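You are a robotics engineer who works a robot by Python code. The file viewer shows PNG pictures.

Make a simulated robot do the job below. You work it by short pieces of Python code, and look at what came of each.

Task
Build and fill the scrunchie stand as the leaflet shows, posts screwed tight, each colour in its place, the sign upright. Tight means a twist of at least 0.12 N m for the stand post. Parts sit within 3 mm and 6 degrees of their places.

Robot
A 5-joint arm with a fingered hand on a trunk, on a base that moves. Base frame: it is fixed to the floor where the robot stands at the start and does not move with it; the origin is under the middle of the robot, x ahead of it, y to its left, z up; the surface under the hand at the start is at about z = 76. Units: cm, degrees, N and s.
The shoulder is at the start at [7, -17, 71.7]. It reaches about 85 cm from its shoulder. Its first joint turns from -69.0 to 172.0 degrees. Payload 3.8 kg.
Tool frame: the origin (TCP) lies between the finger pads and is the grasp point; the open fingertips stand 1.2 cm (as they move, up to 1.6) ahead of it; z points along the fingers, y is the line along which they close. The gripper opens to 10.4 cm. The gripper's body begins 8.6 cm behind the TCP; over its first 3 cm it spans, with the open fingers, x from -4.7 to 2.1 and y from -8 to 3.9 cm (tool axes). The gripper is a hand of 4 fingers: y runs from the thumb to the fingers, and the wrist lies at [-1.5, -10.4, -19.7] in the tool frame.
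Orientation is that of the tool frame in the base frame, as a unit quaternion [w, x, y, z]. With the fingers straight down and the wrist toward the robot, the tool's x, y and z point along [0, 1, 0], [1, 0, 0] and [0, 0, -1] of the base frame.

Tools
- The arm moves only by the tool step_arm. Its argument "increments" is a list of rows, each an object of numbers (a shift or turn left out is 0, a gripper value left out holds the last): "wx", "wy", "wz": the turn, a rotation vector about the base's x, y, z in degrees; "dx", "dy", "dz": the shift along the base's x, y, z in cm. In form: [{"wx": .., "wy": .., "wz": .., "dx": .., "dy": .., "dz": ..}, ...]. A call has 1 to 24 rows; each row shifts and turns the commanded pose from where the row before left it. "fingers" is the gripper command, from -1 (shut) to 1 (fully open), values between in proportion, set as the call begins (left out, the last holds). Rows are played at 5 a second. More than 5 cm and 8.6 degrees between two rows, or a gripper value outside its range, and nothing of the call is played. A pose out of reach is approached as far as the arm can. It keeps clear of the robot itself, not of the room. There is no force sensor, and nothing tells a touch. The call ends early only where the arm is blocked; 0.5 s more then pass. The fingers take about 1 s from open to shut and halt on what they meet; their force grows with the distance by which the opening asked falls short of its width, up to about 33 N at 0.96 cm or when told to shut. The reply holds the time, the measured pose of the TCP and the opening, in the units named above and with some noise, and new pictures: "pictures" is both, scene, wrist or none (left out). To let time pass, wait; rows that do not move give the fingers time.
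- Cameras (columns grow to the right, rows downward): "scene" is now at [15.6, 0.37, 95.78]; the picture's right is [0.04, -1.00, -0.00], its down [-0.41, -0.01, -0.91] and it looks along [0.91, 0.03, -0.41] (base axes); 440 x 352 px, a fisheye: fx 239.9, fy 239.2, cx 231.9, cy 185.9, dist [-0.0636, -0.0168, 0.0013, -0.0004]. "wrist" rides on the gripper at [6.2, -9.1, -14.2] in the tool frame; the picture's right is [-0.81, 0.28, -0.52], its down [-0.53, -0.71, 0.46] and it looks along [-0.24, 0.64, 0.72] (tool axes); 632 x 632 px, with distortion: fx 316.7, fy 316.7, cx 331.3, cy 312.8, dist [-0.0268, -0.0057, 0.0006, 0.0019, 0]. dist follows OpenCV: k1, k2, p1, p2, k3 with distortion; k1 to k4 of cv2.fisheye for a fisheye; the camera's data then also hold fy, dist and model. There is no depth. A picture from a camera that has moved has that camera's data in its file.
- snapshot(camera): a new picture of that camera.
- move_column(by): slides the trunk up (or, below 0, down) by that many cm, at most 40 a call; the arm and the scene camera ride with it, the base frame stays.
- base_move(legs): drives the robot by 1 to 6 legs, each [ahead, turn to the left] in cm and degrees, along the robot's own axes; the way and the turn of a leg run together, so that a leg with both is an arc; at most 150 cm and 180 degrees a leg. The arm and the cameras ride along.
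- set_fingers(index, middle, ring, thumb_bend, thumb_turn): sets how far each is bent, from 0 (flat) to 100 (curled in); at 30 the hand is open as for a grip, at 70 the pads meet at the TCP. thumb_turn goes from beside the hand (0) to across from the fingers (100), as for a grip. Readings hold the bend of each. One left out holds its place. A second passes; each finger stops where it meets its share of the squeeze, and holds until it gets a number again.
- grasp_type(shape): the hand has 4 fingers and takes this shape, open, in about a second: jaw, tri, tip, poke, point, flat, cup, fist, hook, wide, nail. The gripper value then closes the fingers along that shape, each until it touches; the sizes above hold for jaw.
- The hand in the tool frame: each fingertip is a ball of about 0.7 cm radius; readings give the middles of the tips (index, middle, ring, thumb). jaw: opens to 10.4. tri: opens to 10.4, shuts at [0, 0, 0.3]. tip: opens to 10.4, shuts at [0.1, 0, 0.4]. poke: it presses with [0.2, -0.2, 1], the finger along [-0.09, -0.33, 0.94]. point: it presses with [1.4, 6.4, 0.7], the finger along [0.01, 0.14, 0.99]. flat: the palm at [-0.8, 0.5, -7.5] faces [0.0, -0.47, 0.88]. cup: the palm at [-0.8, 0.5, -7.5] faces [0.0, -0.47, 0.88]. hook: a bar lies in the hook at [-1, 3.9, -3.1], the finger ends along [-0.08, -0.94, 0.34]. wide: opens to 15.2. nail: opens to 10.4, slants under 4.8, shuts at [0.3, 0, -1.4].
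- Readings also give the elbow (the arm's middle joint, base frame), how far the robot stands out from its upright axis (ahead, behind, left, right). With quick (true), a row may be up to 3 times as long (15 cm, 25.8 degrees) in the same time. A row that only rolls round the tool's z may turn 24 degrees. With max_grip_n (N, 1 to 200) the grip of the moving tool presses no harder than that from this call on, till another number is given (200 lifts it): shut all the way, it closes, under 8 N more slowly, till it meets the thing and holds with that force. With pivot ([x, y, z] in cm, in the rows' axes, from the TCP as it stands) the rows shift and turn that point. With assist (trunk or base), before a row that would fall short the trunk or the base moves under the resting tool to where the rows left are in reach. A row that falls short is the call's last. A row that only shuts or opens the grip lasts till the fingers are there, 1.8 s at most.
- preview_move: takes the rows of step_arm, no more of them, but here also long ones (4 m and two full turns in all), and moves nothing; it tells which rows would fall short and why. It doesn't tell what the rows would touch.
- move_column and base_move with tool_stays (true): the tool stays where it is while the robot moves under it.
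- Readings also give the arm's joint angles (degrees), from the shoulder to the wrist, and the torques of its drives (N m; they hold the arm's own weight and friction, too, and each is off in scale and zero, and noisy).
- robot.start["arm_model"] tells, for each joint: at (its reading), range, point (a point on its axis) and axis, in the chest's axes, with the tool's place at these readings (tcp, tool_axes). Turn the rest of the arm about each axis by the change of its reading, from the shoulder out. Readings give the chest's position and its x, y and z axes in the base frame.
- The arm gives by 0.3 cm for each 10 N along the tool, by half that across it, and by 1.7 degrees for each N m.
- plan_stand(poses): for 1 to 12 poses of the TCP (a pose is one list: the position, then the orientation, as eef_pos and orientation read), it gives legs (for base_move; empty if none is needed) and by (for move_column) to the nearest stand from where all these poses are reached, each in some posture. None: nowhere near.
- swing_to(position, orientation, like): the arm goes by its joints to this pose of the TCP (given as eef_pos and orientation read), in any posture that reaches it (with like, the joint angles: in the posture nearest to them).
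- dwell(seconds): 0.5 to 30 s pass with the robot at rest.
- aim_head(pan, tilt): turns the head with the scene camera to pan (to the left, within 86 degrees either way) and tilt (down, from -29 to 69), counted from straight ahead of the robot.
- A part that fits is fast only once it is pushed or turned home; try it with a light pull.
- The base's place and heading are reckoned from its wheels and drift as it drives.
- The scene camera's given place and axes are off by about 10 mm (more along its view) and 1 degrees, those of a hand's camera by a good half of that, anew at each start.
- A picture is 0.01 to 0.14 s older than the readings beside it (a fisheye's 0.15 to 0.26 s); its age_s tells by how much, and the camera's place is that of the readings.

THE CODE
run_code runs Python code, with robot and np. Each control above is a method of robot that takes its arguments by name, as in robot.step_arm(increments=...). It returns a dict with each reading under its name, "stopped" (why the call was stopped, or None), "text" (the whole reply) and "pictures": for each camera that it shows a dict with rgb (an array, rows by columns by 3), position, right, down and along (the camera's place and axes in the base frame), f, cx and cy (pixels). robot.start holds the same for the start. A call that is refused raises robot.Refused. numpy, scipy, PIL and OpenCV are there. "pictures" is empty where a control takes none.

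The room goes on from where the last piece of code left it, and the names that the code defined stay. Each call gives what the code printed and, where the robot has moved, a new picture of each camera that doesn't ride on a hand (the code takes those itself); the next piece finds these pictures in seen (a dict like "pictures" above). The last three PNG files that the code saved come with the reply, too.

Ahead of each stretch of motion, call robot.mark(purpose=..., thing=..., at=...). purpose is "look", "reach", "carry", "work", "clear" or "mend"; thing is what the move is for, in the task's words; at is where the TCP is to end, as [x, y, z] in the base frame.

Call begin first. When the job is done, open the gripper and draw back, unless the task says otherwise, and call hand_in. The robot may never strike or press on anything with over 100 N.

Request:
begin()

```text
The code runs in /workdir/runs/start0.
t: 0.0
eef_pos: [58.94, -10.63, 98.15]
orientation: [0.0, 0.707, 0.707, 0.001]
finger_gap: 10.36
shape: jaw
bend: [30.0, 30.0, 30.0, 30.0, 97.0]
fingertips: [[0.58, 5.81, 0.25], [-1.13, 5.92, 0.43], [-2.76, 5.9, 0.01], [0.04, -5.89, 0.16]]
joint angles: [127.0, -4.5, 0.0, 24.2, 0.0, -114.2, 4.5]
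joint torques: [14.66, 0.93, -1.14, 5.18, -0.05, 0.55, 0.2]
elbow: [32.17, -14.32, 94.5]
trunk travel left (down, up): [-17.0, 77.0]
robot x, y, heading: [0.3, 0.39, -0.2]
stands out: [66.5, 27.2, 30.9, 30.9]
chest position: [0.01, 0.06, 71.65]
chest axes: [[1.0, 0.0, 0.0], [0.0, 1.0, 0.0001], [0.0, -0.0001, 1.0]]
head pan, tilt: [2.1, 24.3]
at 0 s; pictures: scene
```

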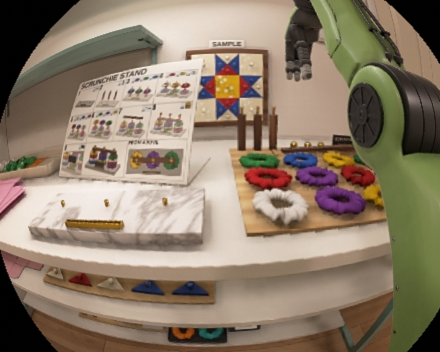

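```python
import cv2, json
from PIL import Image
print({k:v for k,v in robot.start.items() if k not in ('pictures','text')})
r=robot.snapshot(camera='scene')
print(r.keys())
p=r['pictures']['scene']
print({k:v for k,v in p.items() if k!='rgb'})
Image.fromarray(p['rgb']).resize((1320,1056),Image.LANCZOS).save('s.png')
r2=robot.snapshot(camera='wrist')
p2=r2['pictures']['wrist']
print({k:v for k,v in p2.items() if k!='rgb'})
Image.fromarray(p2['rgb']).resize((1264,1264),Image.LANCZOS).save('w.png')
```

```text
{'stopped': None, 't': 0.0, 'eef_pos': [58.94, -10.63, 98.15], 'orientation': [0.0, 0.707, 0.707, 0.001], 'finger_gap': 10.36, 'shape': 'jaw', 'bend': [30.0, 30.0, 30.0, 30.0, 97.0], 'fingertips': [[0.58, 5.81, 0.25], [-1.13, 5.92, 0.43], [-2.76, 5.9, 0.01], [0.04, -5.89, 0.16]], 'joint angles': [127.0, -4.5, 0.0, 24.2, 0.0, -114.2, 4.5], 'joint torques': [14.66, 0.93, -1.14, 5.18, -0.05, 0.55, 0.2], 'elbow': [32.17, -14.32, 94.5], 'trunk travel left (down, up)': [-17.0, 77.0], 'robot x, y, heading': [0.3, 0.39, -0.2], 'stands out': [66.5, 27.2, 30.9, 30.9], 'chest position': [0.01, 0.06, 71.65], 'chest axes': [[1.0, 0.0, 0.0], [0.0, 1.0, 0.0001], [0.0, -0.0001, 1.0]], 'head pan, tilt': [2.1, 24.3], 'arm_model': {'at': [126.99, -4.55, 0.0, 24.21, 0.0, -114.2, 4.55], 'range': [[-66.0, 170.0], [-23.0, 147.0], [0.0, 0.0], [2.0, 144.0], [0.0, 0.0], [-115.0, 115.0], [-172.0, 172.0]], 'point': [[7.0, -10.03, 0.01], [7.0, -16.95, 0.01], [15.11, -16.14, 6.12], [32.25, -14.25, 22.74], [39.19, -13.5, 29.25], [48.43, -12.1, 46.1], [51.74, -12.11, 41.71]], 'axis': [[0.0, -1.0, 0.0001], [0.6018, -0.0001, -0.7987], [0.0, 0.0, 0.0], [0.0634, -0.9968, 0.0478], [0.0, 0.0, 0.0], [0.0634, -0.9968, 0.0478], [0.6019, -0.0001, -0.7986]], 'slides': [False, False, False, False, False, False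, False], 'tcp': [58.87, -10.61, 26.38], 'tool_axes': [[-0.0001, 1.0, -0.0001], [1.0, 0.0001, 0.0], [0.0, -0.0001, -1.0]]}}
dict_keys(['stopped', 'text', 'taken', 'pictures'])
{'position': array([15.6 ,  0.37, 95.78]), 'right': array([ 3.610e-02, -9.993e-01, -1.000e-04]), 'down': array([-0.4116, -0.0148, -0.9112]), 'along': array([ 0.9106,  0.033 , -0.4119]), 'f': 239.9, 'cx': 231.9, 'cy': 185.9, 'fy': 239.2, 'dist': array([-0.0636, -0.0168,  0.0013, -0.0004]), 'model': 'fisheye', 'age_s': 0.186}
{'position': array([ 49.74,  -4.42, 112.38]), 'right': array([ 0.2744, -0.8104,  0.5177]), 'down': array([-0.7138, -0.5324, -0.4551]), 'along': array([ 0.6444, -0.2445, -0.7245]), 'f': 316.7, 'cx': 331.3, 'cy': 312.8, 'fy': 316.7, 'dist': array([-0.0268, -0.0057,  0.0006,  0.0019,  0.    ]), 'model': 'radial', 'age_s': 0.043}
at 0 s; pictures: s.png, w.png
```

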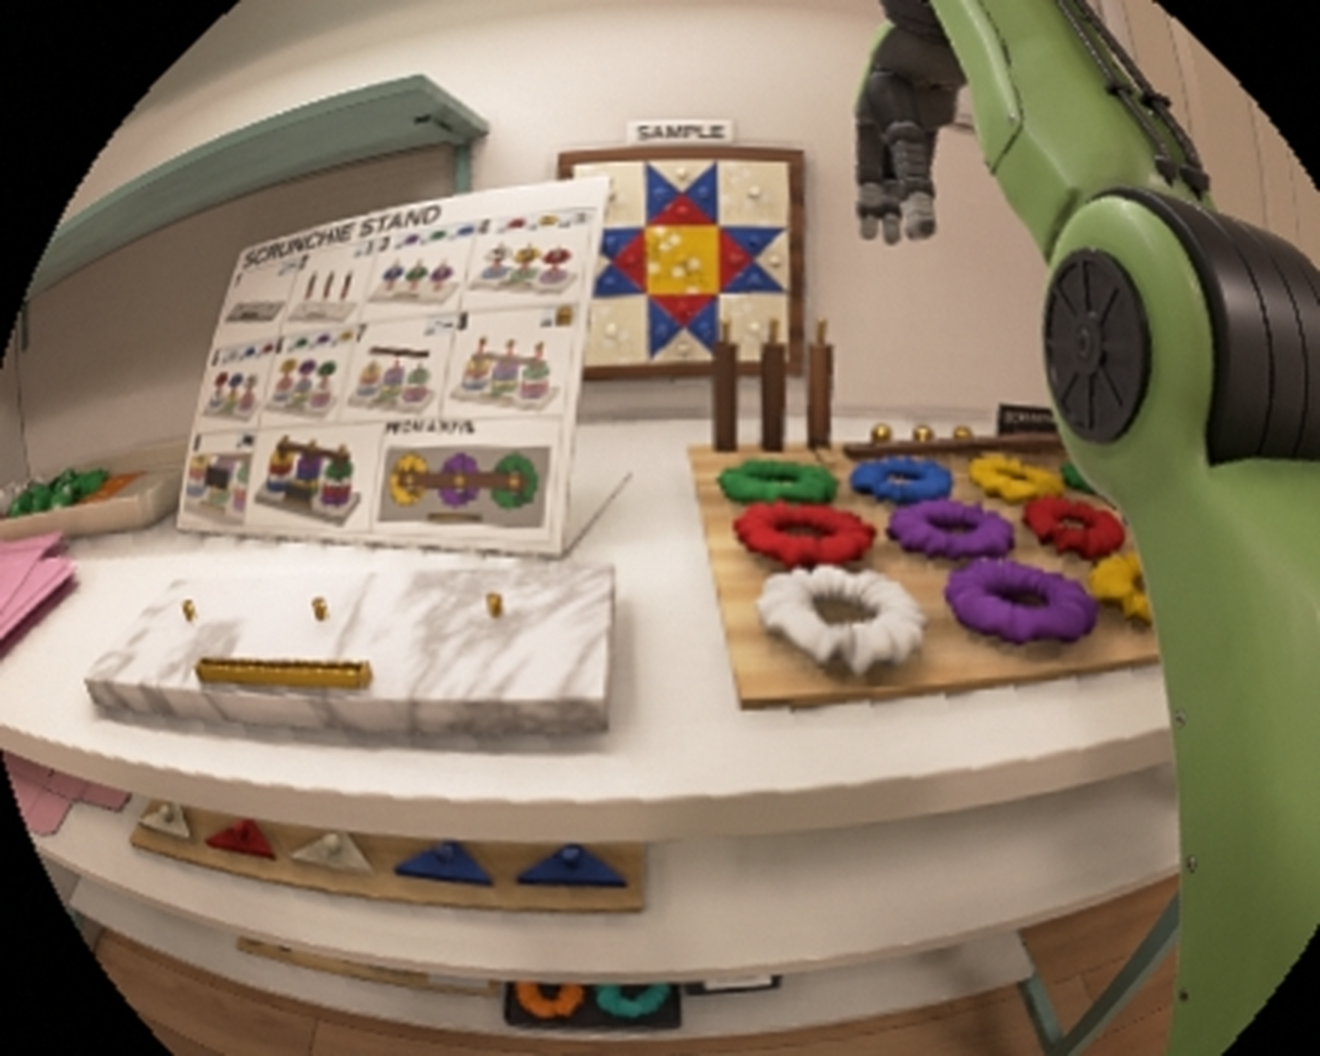

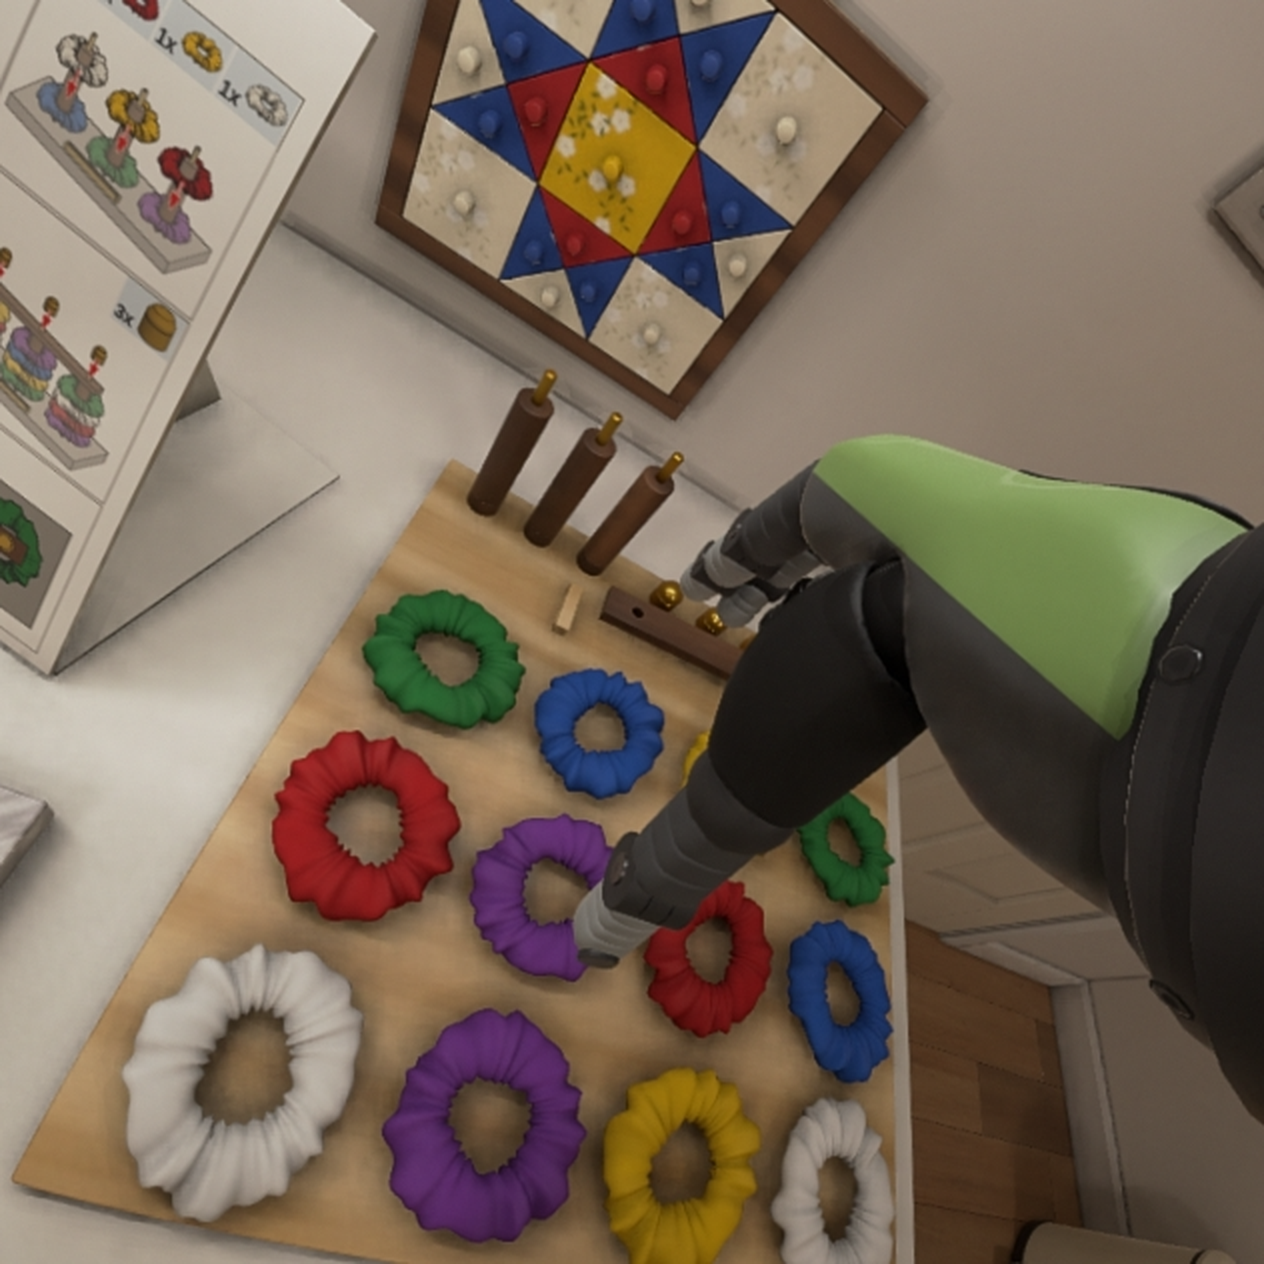

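```python
from scipy.spatial.transform import Rotation as Rot
def stack(cam,n=12):
    ims=[]
    for i in range(n):
        p=robot.snapshot(camera=cam)['pictures'][cam]
        ims.append(p['rgb'].astype(np.float32))
    p=dict(p); p['rgb']=np.clip(np.mean(ims,0),0,255).astype(np.uint8); p['rgbf']=np.mean(ims,0)
    return p
def Kof(p): return np.array([[p['f'],0,p['cx']],[0,p['fy'],p['cy']],[0,0,1.]])
def Rof(p):
    R=np.array([p['right'],p['down'],p['along']]).T
    u,s,vt=np.linalg.svd(R); return u@vt
def proj(p,X):
    X=np.atleast_2d(np.array(X,float)); Xc=(X-p['position'])@Rof(p)
    if p['model']=='fisheye':
        r=np.hypot(Xc[:,0],Xc[:,1]); th=np.arctan2(r,Xc[:,2]); k=p['dist']
        td=th*(1+k[0]*th**2+k[1]*th**4+k[2]*th**6+k[3]*th**8)
        s=td/np.maximum(r,1e-9)
        return np.c_[p['f']*Xc[:,0]*s+p['cx'],p['fy']*Xc[:,1]*s+p['cy']]
    x=Xc[:,0]/Xc[:,2]; y=Xc[:,1]/Xc[:,2]; k1,k2,p1,p2,k3=p['dist']; r2=x*x+y*y
    d=1+k1*r2+k2*r2**2+k3*r2**3
    u=np.c_[p['f']*(x*d+2*p1*x*y+p2*(r2+2*x*x))+p['cx'],p['fy']*(y*d+p1*(r2+2*y*y)+2*p2*x*y)+p['cy']]
    u[(Xc[:,2]<=0)|(r2>5)]=-1e4
    return u
def ray(p,uv):
    uv=np.atleast_2d(np.array(uv,float)).reshape(-1,1,2)
    if p['model']=='fisheye': n=cv2.fisheye.undistortPoints(uv,Kof(p),np.array(p['dist'],float))
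    else: n=cv2.undistortPointsIter(uv,Kof(p),np.array(p['dist'],float),None,None,(3,50,1e-9))
    n=n.reshape(-1,2); d=np.c_[n,np.ones(len(n))]@Rof(p).T
    return d/np.linalg.norm(d,axis=1,keepdims=True)
def onz(p,uv,z):
    d=ray(p,uv); t=(z-p['position'][2])/d[:,2]
    return p['position']+d*t[:,None]
def tri(obs):
    A=np.zeros((3,3)); b=np.zeros(3)
    for p,uv in obs:
        d=ray(p,uv)[0]; M=np.eye(3)-np.outer(d,d); A+=M; b+=M@p['position']
    X=np.linalg.solve(A,b)
    return X,[np.round(proj(p,X)[0]-uv,1) for p,uv in obs]
def virt(p,target,fov,size=(1200,900),up=(0,0,1)):
    a=np.array(target,float)-p['position']; a/=np.linalg.norm(a)
    r=np.cross(a,up); r/=np.linalg.norm(r); d=np.cross(a,r)
    f=size[0]/2/np.tan(np.radians(fov/2))
    u,v=np.meshgrid(np.arange(size[0]),np.arange(size[1]))
    X=p['position']+(a+((u-size[0]/2)/f)[...,None]*r+((v-size[1]/2)/f)[...,None]*d).reshape(-1,3)*50
    uv=proj(p,X).reshape(size[1],size[0],2).astype(np.float32)
    q=dict(position=p['position'],right=r,down=d,along=a,f=f,fy=f,cx=size[0]/2,cy=size[1]/2,dist=np.zeros(5),model='radial')
    q['rgb']=cv2.remap(p['rgb'],uv[...,0],uv[...,1],cv2.INTER_LANCZOS4)
    return q
def save(n,im): Image.fromarray(im).save(n)
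def crop(p,x0,y0,x1,y1,s,n,grid=10):
    im=p['rgb'] if isinstance(p,dict) else p
    c=cv2.resize(im[y0:y1,x0:x1],None,fx=s,fy=s,interpolation=cv2.INTER_CUBIC).copy()
    if grid:
        for x in range((x0//grid+1)*grid,x1,grid):
            X=int((x-x0+.5)*s); cv2.line(c,(X,0),(X,8),(0,255,255),1); cv2.putText(c,str(x),(X-12,20),0,0.4,(0,255,255),1)
        for y in range((y0//grid+1)*grid,y1,grid):
            Y=int((y-y0+.5)*s); cv2.line(c,(0,Y),(8,Y),(0,255,255),1); cv2.putText(c,str(y),(10,Y+4),0,0.4,(0,255,255),1)
    save(n,c); return c
S0=stack('scene'); W0=stack('wrist',6)
q=virt(S0,S0['position']+ray(S0,[130,120])[0]*50,45)
save('s.png',q['rgb'])
q=virt(S0,S0['position']+ray(S0,[310,160])[0]*50,45)
save('s2.png',q['rgb'])
print(onz(S0,[[247,233],[230,150],[203,243],[30,238]],76))
print(onz(W0,[[7,591],[227,232]],76.5))
```

```text
[[43.23393716 -0.76095283 76.        ]
 [85.84523673  3.48954201 76.        ]
 [40.64168821  5.13843507 76.        ]
 [35.52910831 36.97087195 76.        ]]
[[42.48256131 -1.17881327 76.5       ]
 [83.65650073  2.99657223 76.5       ]]
at 0 s; pictures: s.png, s2.png
```

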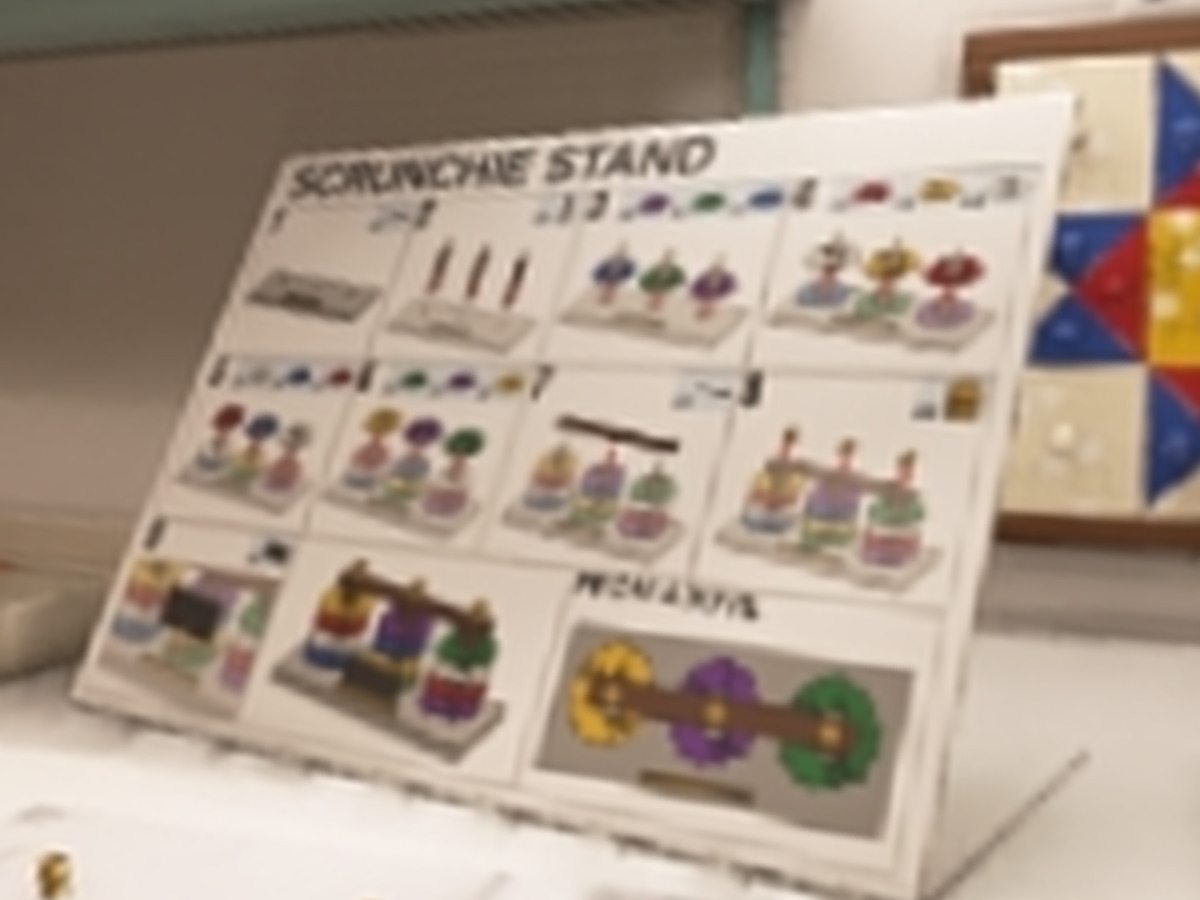

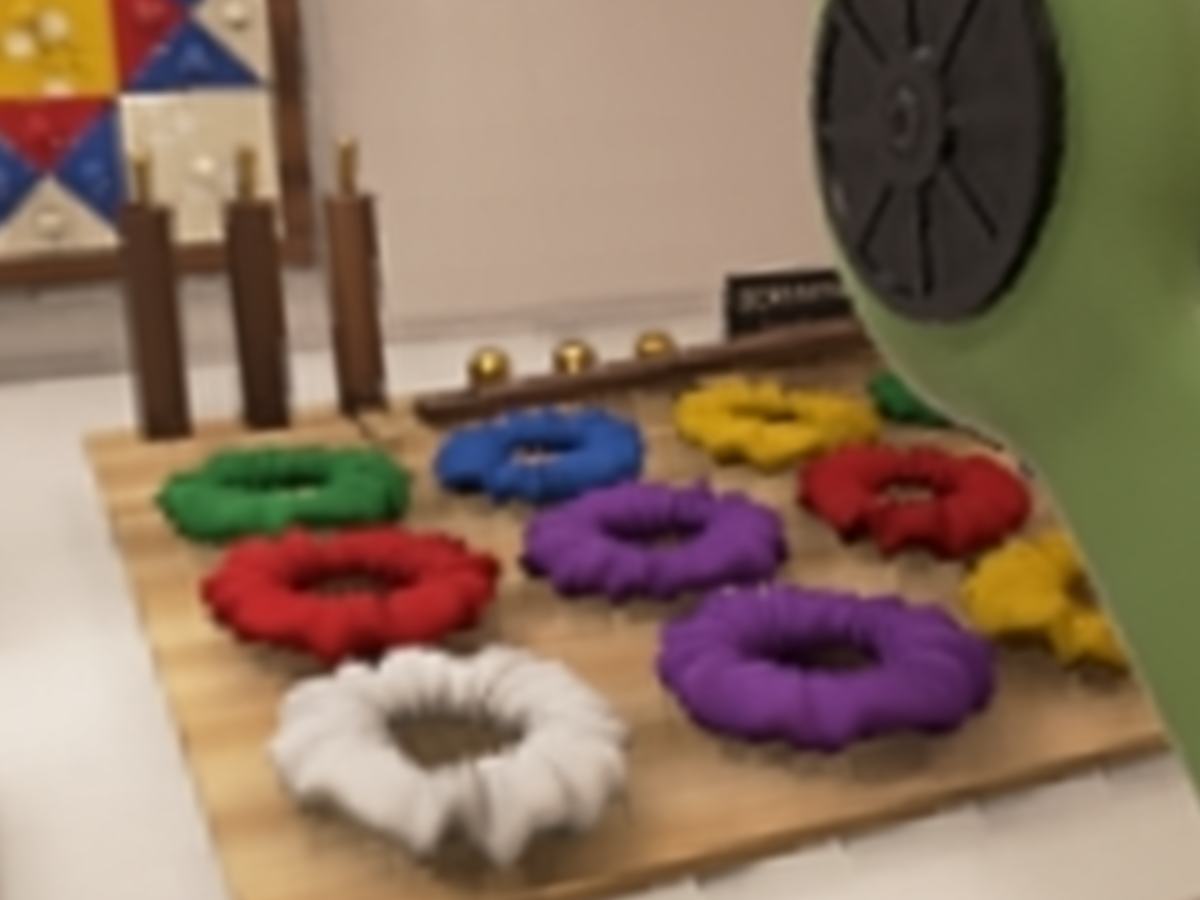

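```python
AM=robot.start['arm_model']
JI=[0,1,3,5,6]
Q0=np.array(AM['at'])[JI]; LIM=np.array(AM['range'])[JI]
PT=np.array(AM['point'])[JI]; AX=np.array(AM['axis'])[JI]; AX/=np.linalg.norm(AX,axis=1,keepdims=True)
TCP0=np.array(AM['tcp']); R0=np.array(AM['tool_axes']).T
def rodr(a,t):
    K=np.array([[0,-a[2],a[1]],[a[2],0,-a[0]],[-a[1],a[0],0]]); return np.eye(3)+np.sin(t)*K+(1-np.cos(t))*K@K
def fk(q,full=False):
    R=np.eye(3); t=np.zeros(3); pts=[];axs=[]
    for i in range(5):
        pts.append(R@PT[i]+t); axs.append(R@AX[i])
        Ri=rodr(AX[i],np.radians(q[i]-Q0[i])); ti=PT[i]-Ri@PT[i]
        t=R@ti+t; R=R@Ri
    if full: return R@TCP0+t,R@R0,np.array(pts),np.array(axs)
    return R@TCP0+t,R@R0
for q in ([90,0,11,0,0],[90,20,11,0,0],[0,0,11,0,0],[90,0,11,-90,0]):
    p,R,pts,axs=fk(q,True); print(q,p.round(1),'\n',pts.round(1),'\n',axs.round(2))
for rows in ([{'dz':-8}],[{'dz':-8},{'wz':5}],[{'dz':-8},{'wz':20}],[{'dz':-8},{'wz':-20}],[{'dz':-8},{'dy':20}],[{'dz':-8},{'dy':-30}]):
    r=robot.preview_move(increments=rows); print(rows,r['text'])
print(r.keys())
```

```text
[90, 0, 11, 0, 0] [ 91.6 -15.5   6.2] 
 [[  7.  -10.    0. ]
 [  7.  -16.9   0. ]
 [ 41.  -16.9   3. ]
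 [ 69.3 -16.9   5.5]
 [ 74.7 -17.    6.5]] 
 [[ 0.   -1.    0.  ]
 [ 0.   -0.   -1.  ]
 [ 0.   -1.    0.  ]
 [ 0.   -1.    0.  ]
 [ 0.98 -0.    0.19]]
[90, 20, 11, 0, 0] [ 87.  -44.5   6.2] 
 [[  7.  -10.    0. ]
 [  7.  -16.9   0. ]
 [ 38.9 -28.6   3. ]
 [ 65.6 -38.3   5.5]
 [ 70.6 -40.1   6.5]] 
 [[ 0.   -1.    0.  ]
 [ 0.   -0.   -1.  ]
 [-0.34 -0.94 -0.  ]
 [-0.34 -0.94 -0.  ]
 [ 0.92 -0.34  0.19]]
[0, 0, 11, 0, 0] [ 13.2 -15.5 -84.6] 
 [[  7.  -10.    0. ]
 [  7.  -16.9   0. ]
 [ 10.  -16.9 -33.9]
 [ 12.5 -17.  -62.3]
 [ 13.5 -17.  -67.7]] 
 [[ 0.   -1.    0.  ]
 [-1.   -0.   -0.  ]
 [-0.   -1.    0.  ]
 [-0.   -1.    0.  ]
 [ 0.19 -0.   -0.98]]
[90, 0, 11, -90, 0] [ 70.1 -15.5 -16.8] 
 [[  7.  -10.    0. ]
 [  7.  -16.9   0. ]
 [ 41.  -16.9   3. ]
 [ 69.3 -16.9   5.5]
 [ 70.4 -17.    0.1]] 
 [[ 0.   -1.    0.  ]
 [ 0.   -0.   -1.  ]
 [ 0.   -1.    0.  ]
 [ 0.   -1.    0.  ]
 [ 0.19 -0.   -0.98]]
[{'dz': -8}] would fall short: row 1 (row 1: joint 4 at its end (1 is at the shoulder); short by 7.6 cm and 0.0 degrees; no clear posture reaches the last pose from here; with assist the robot looks for a place from which the rows are in reach)
fingertips at the last pose, as now bent (base frame): [[64.7, -10.0, 89.8], [64.8, -11.7, 89.7], [64.8, -13.4, 90.1], [53.0, -10.6, 89.9]]
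[{'dz': -8}, {'wz': 5}] would fall short: row 1, 2 (row 1: joint 4 at its end (1 is at the shoulder); short by 7.6 cm and 0.0 degrees; no clear posture reaches the last pose from here; it does with the base -10.0 cm ahead and 0.0 to the left and the trunk moved by 15.0; with assist the robot looks for a place from which the rows are in reach)
fingertips at the last pose, as now bent (base frame): [[64.6, -9.5, 89.8], [64.9, -11.2, 89.7], [65.0, -12.9, 90.1], [53.0, -11.1, 89.9]]
[{'dz': -8}, {'wz': 20}] would fall short: row 1, 2 (row 1: joint 4 at its end (1 is at the shoulder); short by 7.6 cm and 0.0 degrees; no clear posture reaches the last pose from here; with assist the robot looks for a place from which the rows are in reach)
fingertips at the last pose, as now bent (base frame): [[64.1, -8.1, 89.8], [64.8, -9.6, 89.7], [65.4, -11.2, 90.1], [53.3, -12.6, 89.9]]
[{'dz': -8}, {'wz': -20}] would fall short: row 1, 2 (row 1: joint 4 at its end (1 is at the shoulder); short by 7.6 cm and 0.0 degrees; no clear posture reaches the last pose from here; with assist the robot looks for a place from which the rows are in reach)
fingertips at the last pose, as now bent (base frame): [[64.5, -12.0, 89.8], [64.0, -13.7, 89.7], [63.5, -15.3, 90.1], [53.3, -8.6, 89.9]]
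[{'dz': -8}, {'dy': 20}] would fall short: row 1, 2 (row 1: joint 4 at its end (1 is at the shoulder); short by 7.6 cm and 0.0 degrees; no clear posture reaches the last pose from here; with assist the robot looks for a place from which the rows are in reach)
fingertips at the last pose, as now bent (base frame): [[64.7, 10.0, 89.8], [64.8, 8.3, 89.7], [64.8, 6.6, 90.1], [53.0, 9.4, 89.9]]
[{'dz': -8}, {'dy': -30}] would fall short: row 1, 2 (row 1: joint 4 at its end (1 is at the shoulder); short by 7.6 cm and 0.0 degrees; no clear posture reaches the last pose from here; with assist the robot looks for a place from which the rows are in reach)
fingertips at the last pose, as now bent (base frame): [[64.7, -40.0, 89.8], [64.8, -41.7, 89.7], [64.8, -43.4, 90.1], [53.0, -40.6, 89.9]]
dict_keys(['stopped', 'text', 'would fall short', 'fingertips at the last pose, as now bent (base frame)', 'pictures'])
at 0 s; pictures: scene
```

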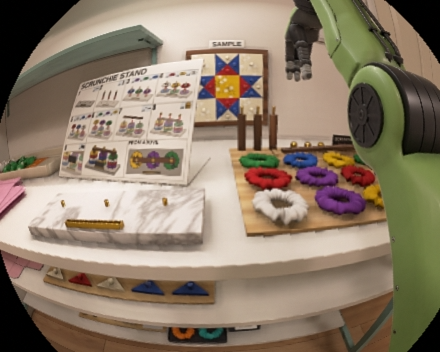

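```python
def pv(rows):
    r=robot.preview_move(increments=rows); print(rows,'->',r['would fall short'])
for rows in ([{'dx':12}],[{'dx':12},{'wz':2}],[{'dx':12},{'wz':5}],[{'dx':12},{'wz':20}],[{'dx':12},{'wz':-20}],[{'dx':12},{'dy':5}],[{'dx':12},{'dy':-5}],[{'dx':12},{'dy':-15}],[{'dx':12},{'dz':-5}],[{'dx':12},{'dz':-10}],[{'dx':12},{'dz':-15}],[{'dx':18,'dz':-10}],[{'dx':25,'dz':-10}],[{'dz':-2}],[{'dz':-3}],[{'dz':5}]):
    pv(rows)
print(robot.plan_stand(poses=[[78,0,85,0,.7071,.7071,0]])['text'])
print(robot.plan_stand(poses=[[48,10,88,0,.7071,.7071,0]])['text'])
print([m for m in dir(robot) if not m.startswith('_')])
```

```text
[{'dx': 12}] -> row 1 (row 1: the arm is stretched; short by 11.1 cm and 0.0 degrees; no clear posture reaches the last pose from here; with assist the robot looks for a place from which the rows are in reach)
[{'dx': 12}, {'wz': 2}] -> row 1, 2 (row 1: the arm is stretched; short by 11.1 cm and 0.0 degrees; the last pose is in reach with the trunk moved by 15.0 cm; with assist the robot looks for a place from which the rows are in reach)
[{'dx': 12}, {'wz': 5}] -> row 1, 2 (row 1: the arm is stretched; short by 11.1 cm and 0.0 degrees; the last pose is in reach with the trunk moved by 25.0 cm; with assist the robot looks for a place from which the rows are in reach)
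[{'dx': 12}, {'wz': 20}] -> row 1, 2 (row 1: the arm is stretched; short by 11.1 cm and 0.0 degrees; no clear posture reaches the last pose from here; with assist the robot looks for a place from which the rows are in reach)
[{'dx': 12}, {'wz': -20}] -> row 1, 2 (row 1: the arm is stretched; short by 11.1 cm and 0.0 degrees; no clear posture reaches the last pose from here; with assist the robot looks for a place from which the rows are in reach)
[{'dx': 12}, {'dy': 5}] -> row 1, 2 (row 1: the arm is stretched; short by 11.1 cm and 0.0 degrees; no clear posture reaches the last pose from here; with assist the robot looks for a place from which the rows are in reach)
[{'dx': 12}, {'dy': -5}] -> row 1, 2 (row 1: the arm is stretched; short by 11.1 cm and 0.0 degrees; the last pose is in reach with the trunk moved by 25.0 cm; with assist the robot looks for a place from which the rows are in reach)
[{'dx': 12}, {'dy': -15}] -> row 1, 2 (row 1: the arm is stretched; short by 11.1 cm and 0.0 degrees; no clear posture reaches the last pose from here; with assist the robot looks for a place from which the rows are in reach)
[{'dx': 12}, {'dz': -5}] -> row 1, 2 (row 1: the arm is stretched; short by 11.1 cm and 0.0 degrees; no clear posture reaches the last pose from here; with assist the robot looks for a place from which the rows are in reach)
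[{'dx': 12}, {'dz': -10}] -> row 1, 2 (row 1: the arm is stretched; short by 11.1 cm and 0.0 degrees; no clear posture reaches the last pose from here; with assist the robot looks for a place from which the rows are in reach)
[{'dx': 12}, {'dz': -15}] -> row 1, 2 (row 1: the arm is stretched; short by 11.1 cm and 0.0 degrees; no clear posture reaches the last pose from here; with assist the robot looks for a place from which the rows are in reach)
[{'dx': 18, 'dz': -10}] -> row 1 (row 1: the arm is stretched; short by 18.3 cm and 0.0 degrees; no clear posture reaches the last pose from here; with assist the robot looks for a place from which the rows are in reach)
[{'dx': 25, 'dz': -10}] -> row 1 (row 1: the arm is stretched; short by 25.4 cm and 0.0 degrees; no clear posture reaches the last pose from here; with assist the robot looks for a place from which the rows are in reach)
[{'dz': -2}] -> row 1 (row 1: joint 4 at its end (1 is at the shoulder); short by 1.7 cm and 0.0 degrees; no clear posture reaches the last pose from here; with assist the robot looks for a place from which the rows are in reach)
[{'dz': -3}] -> row 1 (row 1: joint 4 at its end (1 is at the shoulder); short by 2.7 cm and 0.0 degrees; no clear posture reaches the last pose from here; with assist the robot looks for a place from which the rows are in reach)
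[{'dz': 5}] -> row 1 (row 1: the arm is stretched; short by 4.5 cm and 0.0 degrees; the last pose is in reach with the trunk moved by 5.0 cm; with assist the robot looks for a place from which the rows are in reach)
legs: [[0.0, 45.0], [21.21, 0.0], [0.0, -45.0]]
by: 30.0
legs: None
by: None
['Refused', 'start']
at 0 s; pictures: scene
```

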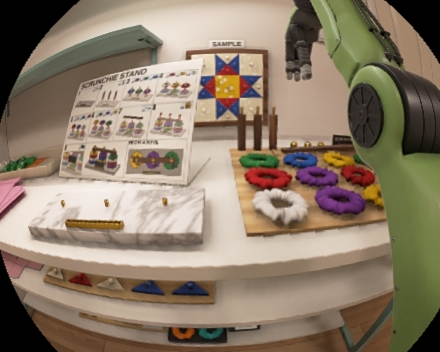

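```python
import time,datetime
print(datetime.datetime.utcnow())
def q2R(q): return Rot.from_quat([q[1],q[2],q[3],q[0]]).as_matrix()
def R2q(R):
    x=Rot.from_matrix(R).as_quat(); return [float(x[3]),float(x[0]),float(x[1]),float(x[2])]
def rows_from(poses):
    rows=[]
    for (p0,Ra),(p1,Rb) in zip(poses[:-1],poses[1:]):
        w=np.degrees(Rot.from_matrix(Rb@Ra.T).as_rotvec()); d=p1-p0
        rows.append(dict(dx=float(d[0]),dy=float(d[1]),dz=float(d[2]),wx=float(w[0]),wy=float(w[1]),wz=float(w[2])))
    return rows
def jpath(qa,qb,n): return [fk(np.array(qa)+(np.array(qb)-np.array(qa))*s) for s in np.linspace(0,1,n+1)]
def pv2(rows,tag=''):
    r=robot.preview_move(increments=rows); print(tag,'->',r['would fall short'])
for qb in ([70,30,70,-98,0],[100,0,40,-100,0]):
    base=rows_from(jpath(Q0,qb,12)); p,R=fk(qb); print(qb,p.round(1),R[:,2].round(2))
    pv2(base,'base')
    for ex in ({'wz':1},{'wz':2},{'wz':4},{'wz':8},{'wz':20},{'wz':-8},{'wx':2},{'wx':5},{'dy':2},{'dy':5},{'dz':5},{'dz':10}):
        pv2(base+[ex],str(ex))
```

```text
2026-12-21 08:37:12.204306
[70, 30, 70, -98, 0] [ 65.1 -47.8  -5.1] [ 0.03 -0.21 -0.98]
Traceback (most recent call last):
  File "code5", line 18, in <module>
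    pv2(base,'base')
    ~~~^^^^^^^^^^^^^
  File "code5", line 15, in pv2
    r=robot.preview_move(increments=rows); print(tag,'->',r['would fall short'])
                                                          ~^^^^^^^^^^^^^^^^^^^^
KeyError: 'would fall short'
at 0 s; pictures: scene
```

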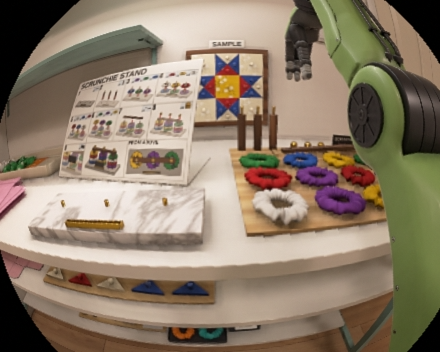

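```python
def pv2(rows,tag=''):
    r=robot.preview_move(increments=rows); print(tag,'->',r['text'].split('\n')[0][:260])
for qb in ([70,30,70,-98,0],[100,0,40,-100,0]):
    base=rows_from(jpath(Q0,qb,12)); p,R=fk(qb); print(qb,p.round(1),R[:,2].round(2))
    pv2(base,'base')
    for ex in ({'wz':1},{'wz':2},{'wz':4},{'wz':8},{'wz':20},{'wz':-8},{'wx':2},{'wx':5},{'dy':2},{'dy':5},{'dz':5},{'dz':10}):
        pv2(base+[ex],str(ex))
```

```text
[70, 30, 70, -98, 0] [ 65.1 -47.8  -5.1] [ 0.03 -0.21 -0.98]
base -> every row is in reach
{'wz': 1} -> every row is in reach
{'wz': 2} -> every row is in reach
{'wz': 4} -> would fall short: row 13 (row 13: the arm can't take that pose from this posture; short by 0.1 cm and 3.0 degrees; the last pose is in reach with the trunk moved by -5.0 cm; with assist the robot looks for a place from which the rows are in reach)
{'wz': 8} -> would fall short: row 13 (row 13: the arm can't take that pose from this posture; short by 0.1 cm and 7.0 degrees; the last pose is in reach with the trunk moved by -10.0 cm; with assist the robot looks for a place from which the rows are in reach)
{'wz': 20} -> would fall short: row 13 (row 13: the arm can't take that pose from this posture; short by 0.1 cm and 19.0 degrees; no clear posture reaches the last pose from here; it does with the tool turned by [-9.0, 12.0, -3.0] degrees about the base axes; with assist th
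{'wz': -8} -> would fall short: row 13 (row 13: the arm can't take that pose from this posture; short by 0.1 cm and 8.0 degrees; no clear posture reaches the last pose from here; with assist the robot looks for a place from which the rows are in reach)
{'wx': 2} -> every row is in reach
{'wx': 5} -> would fall short: row 13 (row 13: the arm can't take that pose from this posture; short by 0.1 cm and 4.0 degrees; the last pose is in reach with the trunk moved by -5.0 cm; with assist the robot looks for a place from which the rows are in reach)
{'dy': 2} -> every row is in reach
{'dy': 5} -> would fall short: row 13 (row 13: the arm can't take that pose from this posture; short by 3.8 cm and 0.0 degrees; the last pose is in reach with the trunk moved by 10.0 cm; with assist the robot looks for a place from which the rows are in reach)
{'dz': 5} -> would fall short: row 13 (row 13: the arm can't take that pose from this posture; short by 3.1 cm and 1.0 degrees; the last pose is in reach with the trunk moved by 5.0 cm; with assist the robot looks for a place from which the rows are in reach)
{'dz': 10} -> would fall short: row 13 (row 13: the arm can't take that pose from this posture; short by 8.1 cm and 1.0 degrees; the last pose is in reach with the trunk moved by 10.0 cm; with assist the robot looks for a place from which the rows are in reach)
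[100, 0, 40, -100, 0] [ 71.9 -15.5   9.5] [ 0.05 -0.   -1.  ]
base -> every row is in reach
{'wz': 1} -> every row is in reach
{'wz': 2} -> every row is in reach
{'wz': 4} -> every row is in reach
{'wz': 8} -> would fall short: row 13 (row 13: the arm is stretched; short by 0.2 cm and 6.0 degrees; no clear posture reaches the last pose from here; with assist the robot looks for a place from which the rows are in reach)
{'wz': 20} -> would fall short: row 13 (row 13: the arm is stretched; short by 0.2 cm and 18.0 degrees; no clear posture reaches the last pose from here; with assist the robot looks for a place from which the rows are in reach)
{'wz': -8} -> would fall short: row 13 (row 13: the arm is stretched; short by 0.2 cm and 6.0 degrees; no clear posture reaches the last pose from here; with assist the robot looks for a place from which the rows are in reach)
{'wx': 2} -> every row is in reach
{'wx': 5} -> would fall short: row 13 (row 13: the arm is stretched; short by 0.2 cm and 4.0 degrees; no clear posture reaches the last pose from here; with assist the robot looks for a place from which the rows are in reach)
{'dy': 2} -> every row is in reach
{'dy': 5} -> every row is in reach
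{'dz': 5} -> would fall short: row 13 (row 13: the arm is stretched; short by 1.0 cm and 0.0 degrees; the last pose is in reach with the trunk moved by 15.0 cm; with assist the robot looks for a place from which the rows are in reach)
{'dz': 10} -> would fall short: row 13 (row 13: the arm is stretched; short by 6.0 cm and 0.0 degrees; the last pose is in reach with the trunk moved by 20.0 cm; with assist the robot looks for a place from which the rows are in reach)
at 0 s; pictures: scene
```

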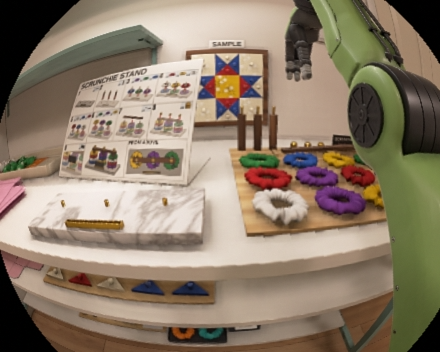

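```python
from scipy.optimize import least_squares
def jac(q,pt=np.zeros(3)):
    p,R,pts,axs=fk(q,True); P=p+R@pt
    Jv=np.cross(axs,P-pts).T; Jw=axs.T
    return P,R,Jv,Jw,pts
def ik(P,Rt,q,pt=np.zeros(3),W=np.eye(3),wr=10.,it=30):
    q=np.array(q,float)
    for k in range(it):
        p,R,Jv,Jw,_=jac(q,pt)
        e=np.r_[P-p,wr*W@Rot.from_matrix(Rt@R.T).as_rotvec()]
        J=np.vstack([Jv,wr*W@Jw])
        dq=np.degrees(np.linalg.solve(J.T@J+1e-3*np.eye(5),J.T@e))
        m=np.abs(dq).max()
        if m>15: dq*=15/m
        q=np.clip(q+dq,LIM[:,0]+1,LIM[:,1]-1)
        if m<1e-3: break
    p,R,_,_,_=jac(q,pt)
    return q,np.linalg.norm(P-p),np.degrees(Rot.from_matrix(Rt@R.T).as_rotvec())
def Rz(d): return rodr(np.array([0,0,1.]),np.radians(d))
def Ry(d): return rodr(np.array([0,1.,0]),np.radians(d))
def Rx(d): return rodr(np.array([1.,0,0]),np.radians(d))
RD=np.array([[0,1,0],[1,0,0],[0,0,-1.]]).T
WZ=np.diag([1,1,0.])
def zdown_cfg(q0,q1,q3,branch):
    # wrist pitch such that the roll axis is 37 deg from the vertical; roll such that tool z is down
    out=[]
    p,R,pts,axs=fk([q0,q1,q3,0,0],True); n=axs[3]; a0=axs[4]; b0=np.cross(n,a0)
    A,B=-a0[2],-b0[2]; m=np.hypot(A,B)
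    if m<0.7986: return None
    q5=np.degrees(np.arctan2(B,A)+branch*np.arccos(0.7986/m)); q5=(q5+180)%360-180
    if abs(q5)>113: return None
    p,R,pts,axs=fk([q0,q1,q3,q5,0],True); a=axs[4]; z=R[:,2]; d=np.array([0,0,-1.])
    zz=z-a*(a@z); dd=d-a*(a@d); q6=np.degrees(np.arctan2(a@np.cross(zz,dd),zz@dd))
    if abs(q6)>170: return None
    return np.array([q0,q1,q3,q5,q6])
def yawrange(q,tol=2.5,step=4):
    P,R=fk(q); res=[]
    for s in (1,-1):
        qq=q.copy(); y=0
        while y<100:
            qn,ep,er=ik(P,Rz(s*(y+step))@R,qq,W=np.diag([1,1,3.]),wr=3,it=8)
            if ep>0.1 or np.hypot(er[0],er[1])>tol or abs(er[2])>1.5: break
            qq=qn; y+=step
        res.append(y)
    return res
rng=np.random.default_rng(0); out=[]; t0=time.time(); allc=[]
while time.time()-t0<50:
    q=zdown_cfg(rng.uniform(-60,165),rng.uniform(-22,140),rng.uniform(5,140),rng.choice([-1,1]))
    if q is None: continue
    P,R=fk(q)
    if np.hypot(P[0],P[1])<40 or P[2]>30 or P[2]<-60: continue
    r=yawrange(q); out.append((sum(r),r,q.round(0),P.round(0),round(np.degrees(np.arctan2(R[1,1],R[0,1])))))
out.sort(key=lambda x:-x[0]); print(len(out))
for o in out[:40]: print(o)
```

```text
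3859
(124, [88, 36], array([-22.,  40., 110., -91., 102.]), array([ 29., -45., -51.]), -87)
(120, [28, 92], array([-43.,  54., 109., -44.,  80.]), array([ 28., -44., -52.]), -35)
(120, [100, 20], array([ -18.,   37.,  110., -101.,  108.]), array([ 29., -44., -50.]), -99)
(120, [88, 32], array([-28.,  41., 108., -84., 104.]), array([ 27., -46., -53.]), -85)
(112, [12, 100], array([-50.,  64., 100., -18.,  74.]), array([ 27., -47., -53.]), -13)
(108, [8, 100], array([-55.,  76., 106.,  -9.,  67.]), array([ 29., -41., -49.]), 12)
(104, [100, 4], array([ 40.,  31.,  16., -91., 140.]), array([ 38., -52., -55.]), -167)
(104, [92, 12], array([  -9.,   32.,   98., -107.,  119.]), array([ 30., -44., -52.]), -119)
(100, [100, 0], array([ 41.,  31.,   8., -83., 139.]), array([ 35., -53., -57.]), -167)
(100, [72, 28], array([ 18.,  31.,  53., -98., 125.]), array([ 37., -52., -55.]), -142)
(100, [84, 16], array([-19.,  35.,  93., -87., 114.]), array([ 26., -48., -57.]), -106)
(96, [52, 44], array([  6.,  34.,  63., -86., 112.]), array([ 34., -54., -58.]), -121)
(96, [24, 72], array([-52.,  70., 114., -28.,  75.]), array([ 29., -40., -49.]), -7)
(96, [8, 88], array([-44.,  52.,  87., -15.,  70.]), array([ 23., -50., -59.]), -25)
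(96, [88, 8], array([ 41.,  32.,  22., -97., 139.]), array([ 40., -53., -52.]), -168)
(96, [84, 12], array([  3.,  30.,  73., -98., 123.]), array([ 32., -49., -57.]), -130)
(92, [48, 44], array([  9.,  34.,  62., -90., 113.]), array([ 35., -54., -56.]), -124)
(92, [88, 4], array([ 38.,  32.,  19., -89., 136.]), array([ 37., -54., -55.]), -163)
(88, [76, 12], array([  39.,   33.,   32., -104.,  135.]), array([ 41., -54., -49.]), -164)
(88, [76, 12], array([ -21.,   37.,  114., -105.,  112.]), array([ 27., -42., -49.]), -102)
(88, [68, 20], array([-14.,  36.,  92., -90., 110.]), array([ 29., -48., -56.]), -105)
(88, [60, 28], array([ 22.,  33.,  49., -96., 122.]), array([ 37., -55., -54.]), -142)
(84, [48, 36], array([-22.,  40.,  93., -73., 100.]), array([ 28., -50., -57.]), -85)
(84, [20, 64], array([-53.,  72., 115., -24.,  71.]), array([ 29., -39., -48.]), 1)
(84, [16, 68], array([-57.,  82., 119., -15.,  63.]), array([ 29., -34., -46.]), 23)
(84, [12, 72], array([-45.,  56.,  91., -20.,  77.]), array([ 25., -50., -56.]), -27)
(84, [20, 64], array([-55.,  81., 119., -20.,  69.]), array([ 30., -35., -46.]), 15)
(84, [72, 12], array([ 26.,  33.,  33., -87., 126.]), array([ 35., -56., -58.]), -148)
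(84, [68, 16], array([ -3.,  33.,  81., -95., 115.]), array([ 32., -49., -56.]), -119)
(84, [68, 16], array([  5.,  32.,  69., -95., 119.]), array([ 34., -51., -57.]), -128)
(84, [80, 4], array([ 42.,  33.,  17., -94., 138.]), array([ 39., -54., -52.]), -168)
(84, [68, 16], array([ -2.,  33.,  71., -87., 115.]), array([ 31., -52., -59.]), -119)
(80, [48, 32], array([-16.,  38.,  87., -77., 103.]), array([ 29., -51., -57.]), -94)
(80, [64, 16], array([  27.,   33.,   56., -111.,  127.]), array([ 41., -52., -48.]), -149)
(80, [60, 20], array([  6.,  33.,  68., -94., 116.]), array([ 34., -52., -56.]), -126)
(80, [64, 16], array([  -9.,   34.,   98., -104.,  114.]), array([ 31., -46., -52.]), -113)
(80, [68, 12], array([  10.,   31.,   68., -102.,  122.]), array([ 36., -50., -54.]), -134)
(76, [72, 4], array([ -18.,   37.,  119., -111.,  109.]), array([ 29., -41., -46.]), -101)
(76, [72, 4], array([ 41.,  34.,  19., -93., 135.]), array([ 38., -55., -52.]), -165)
(76, [8, 68], array([-47.,  58.,  88., -13.,  74.]), array([ 24., -51., -56.]), -21)
at 0 s; pictures: none, as the robot has not moved
```

```python
crop(S0,20,175,215,255,6,'a.png')
crop(S0,225,95,390,245,7,'b.png')
crop(W0,210,170,390,350,6,'c.png')
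```

```text
at 0 s; pictures: a.png, b.png, c.png
```

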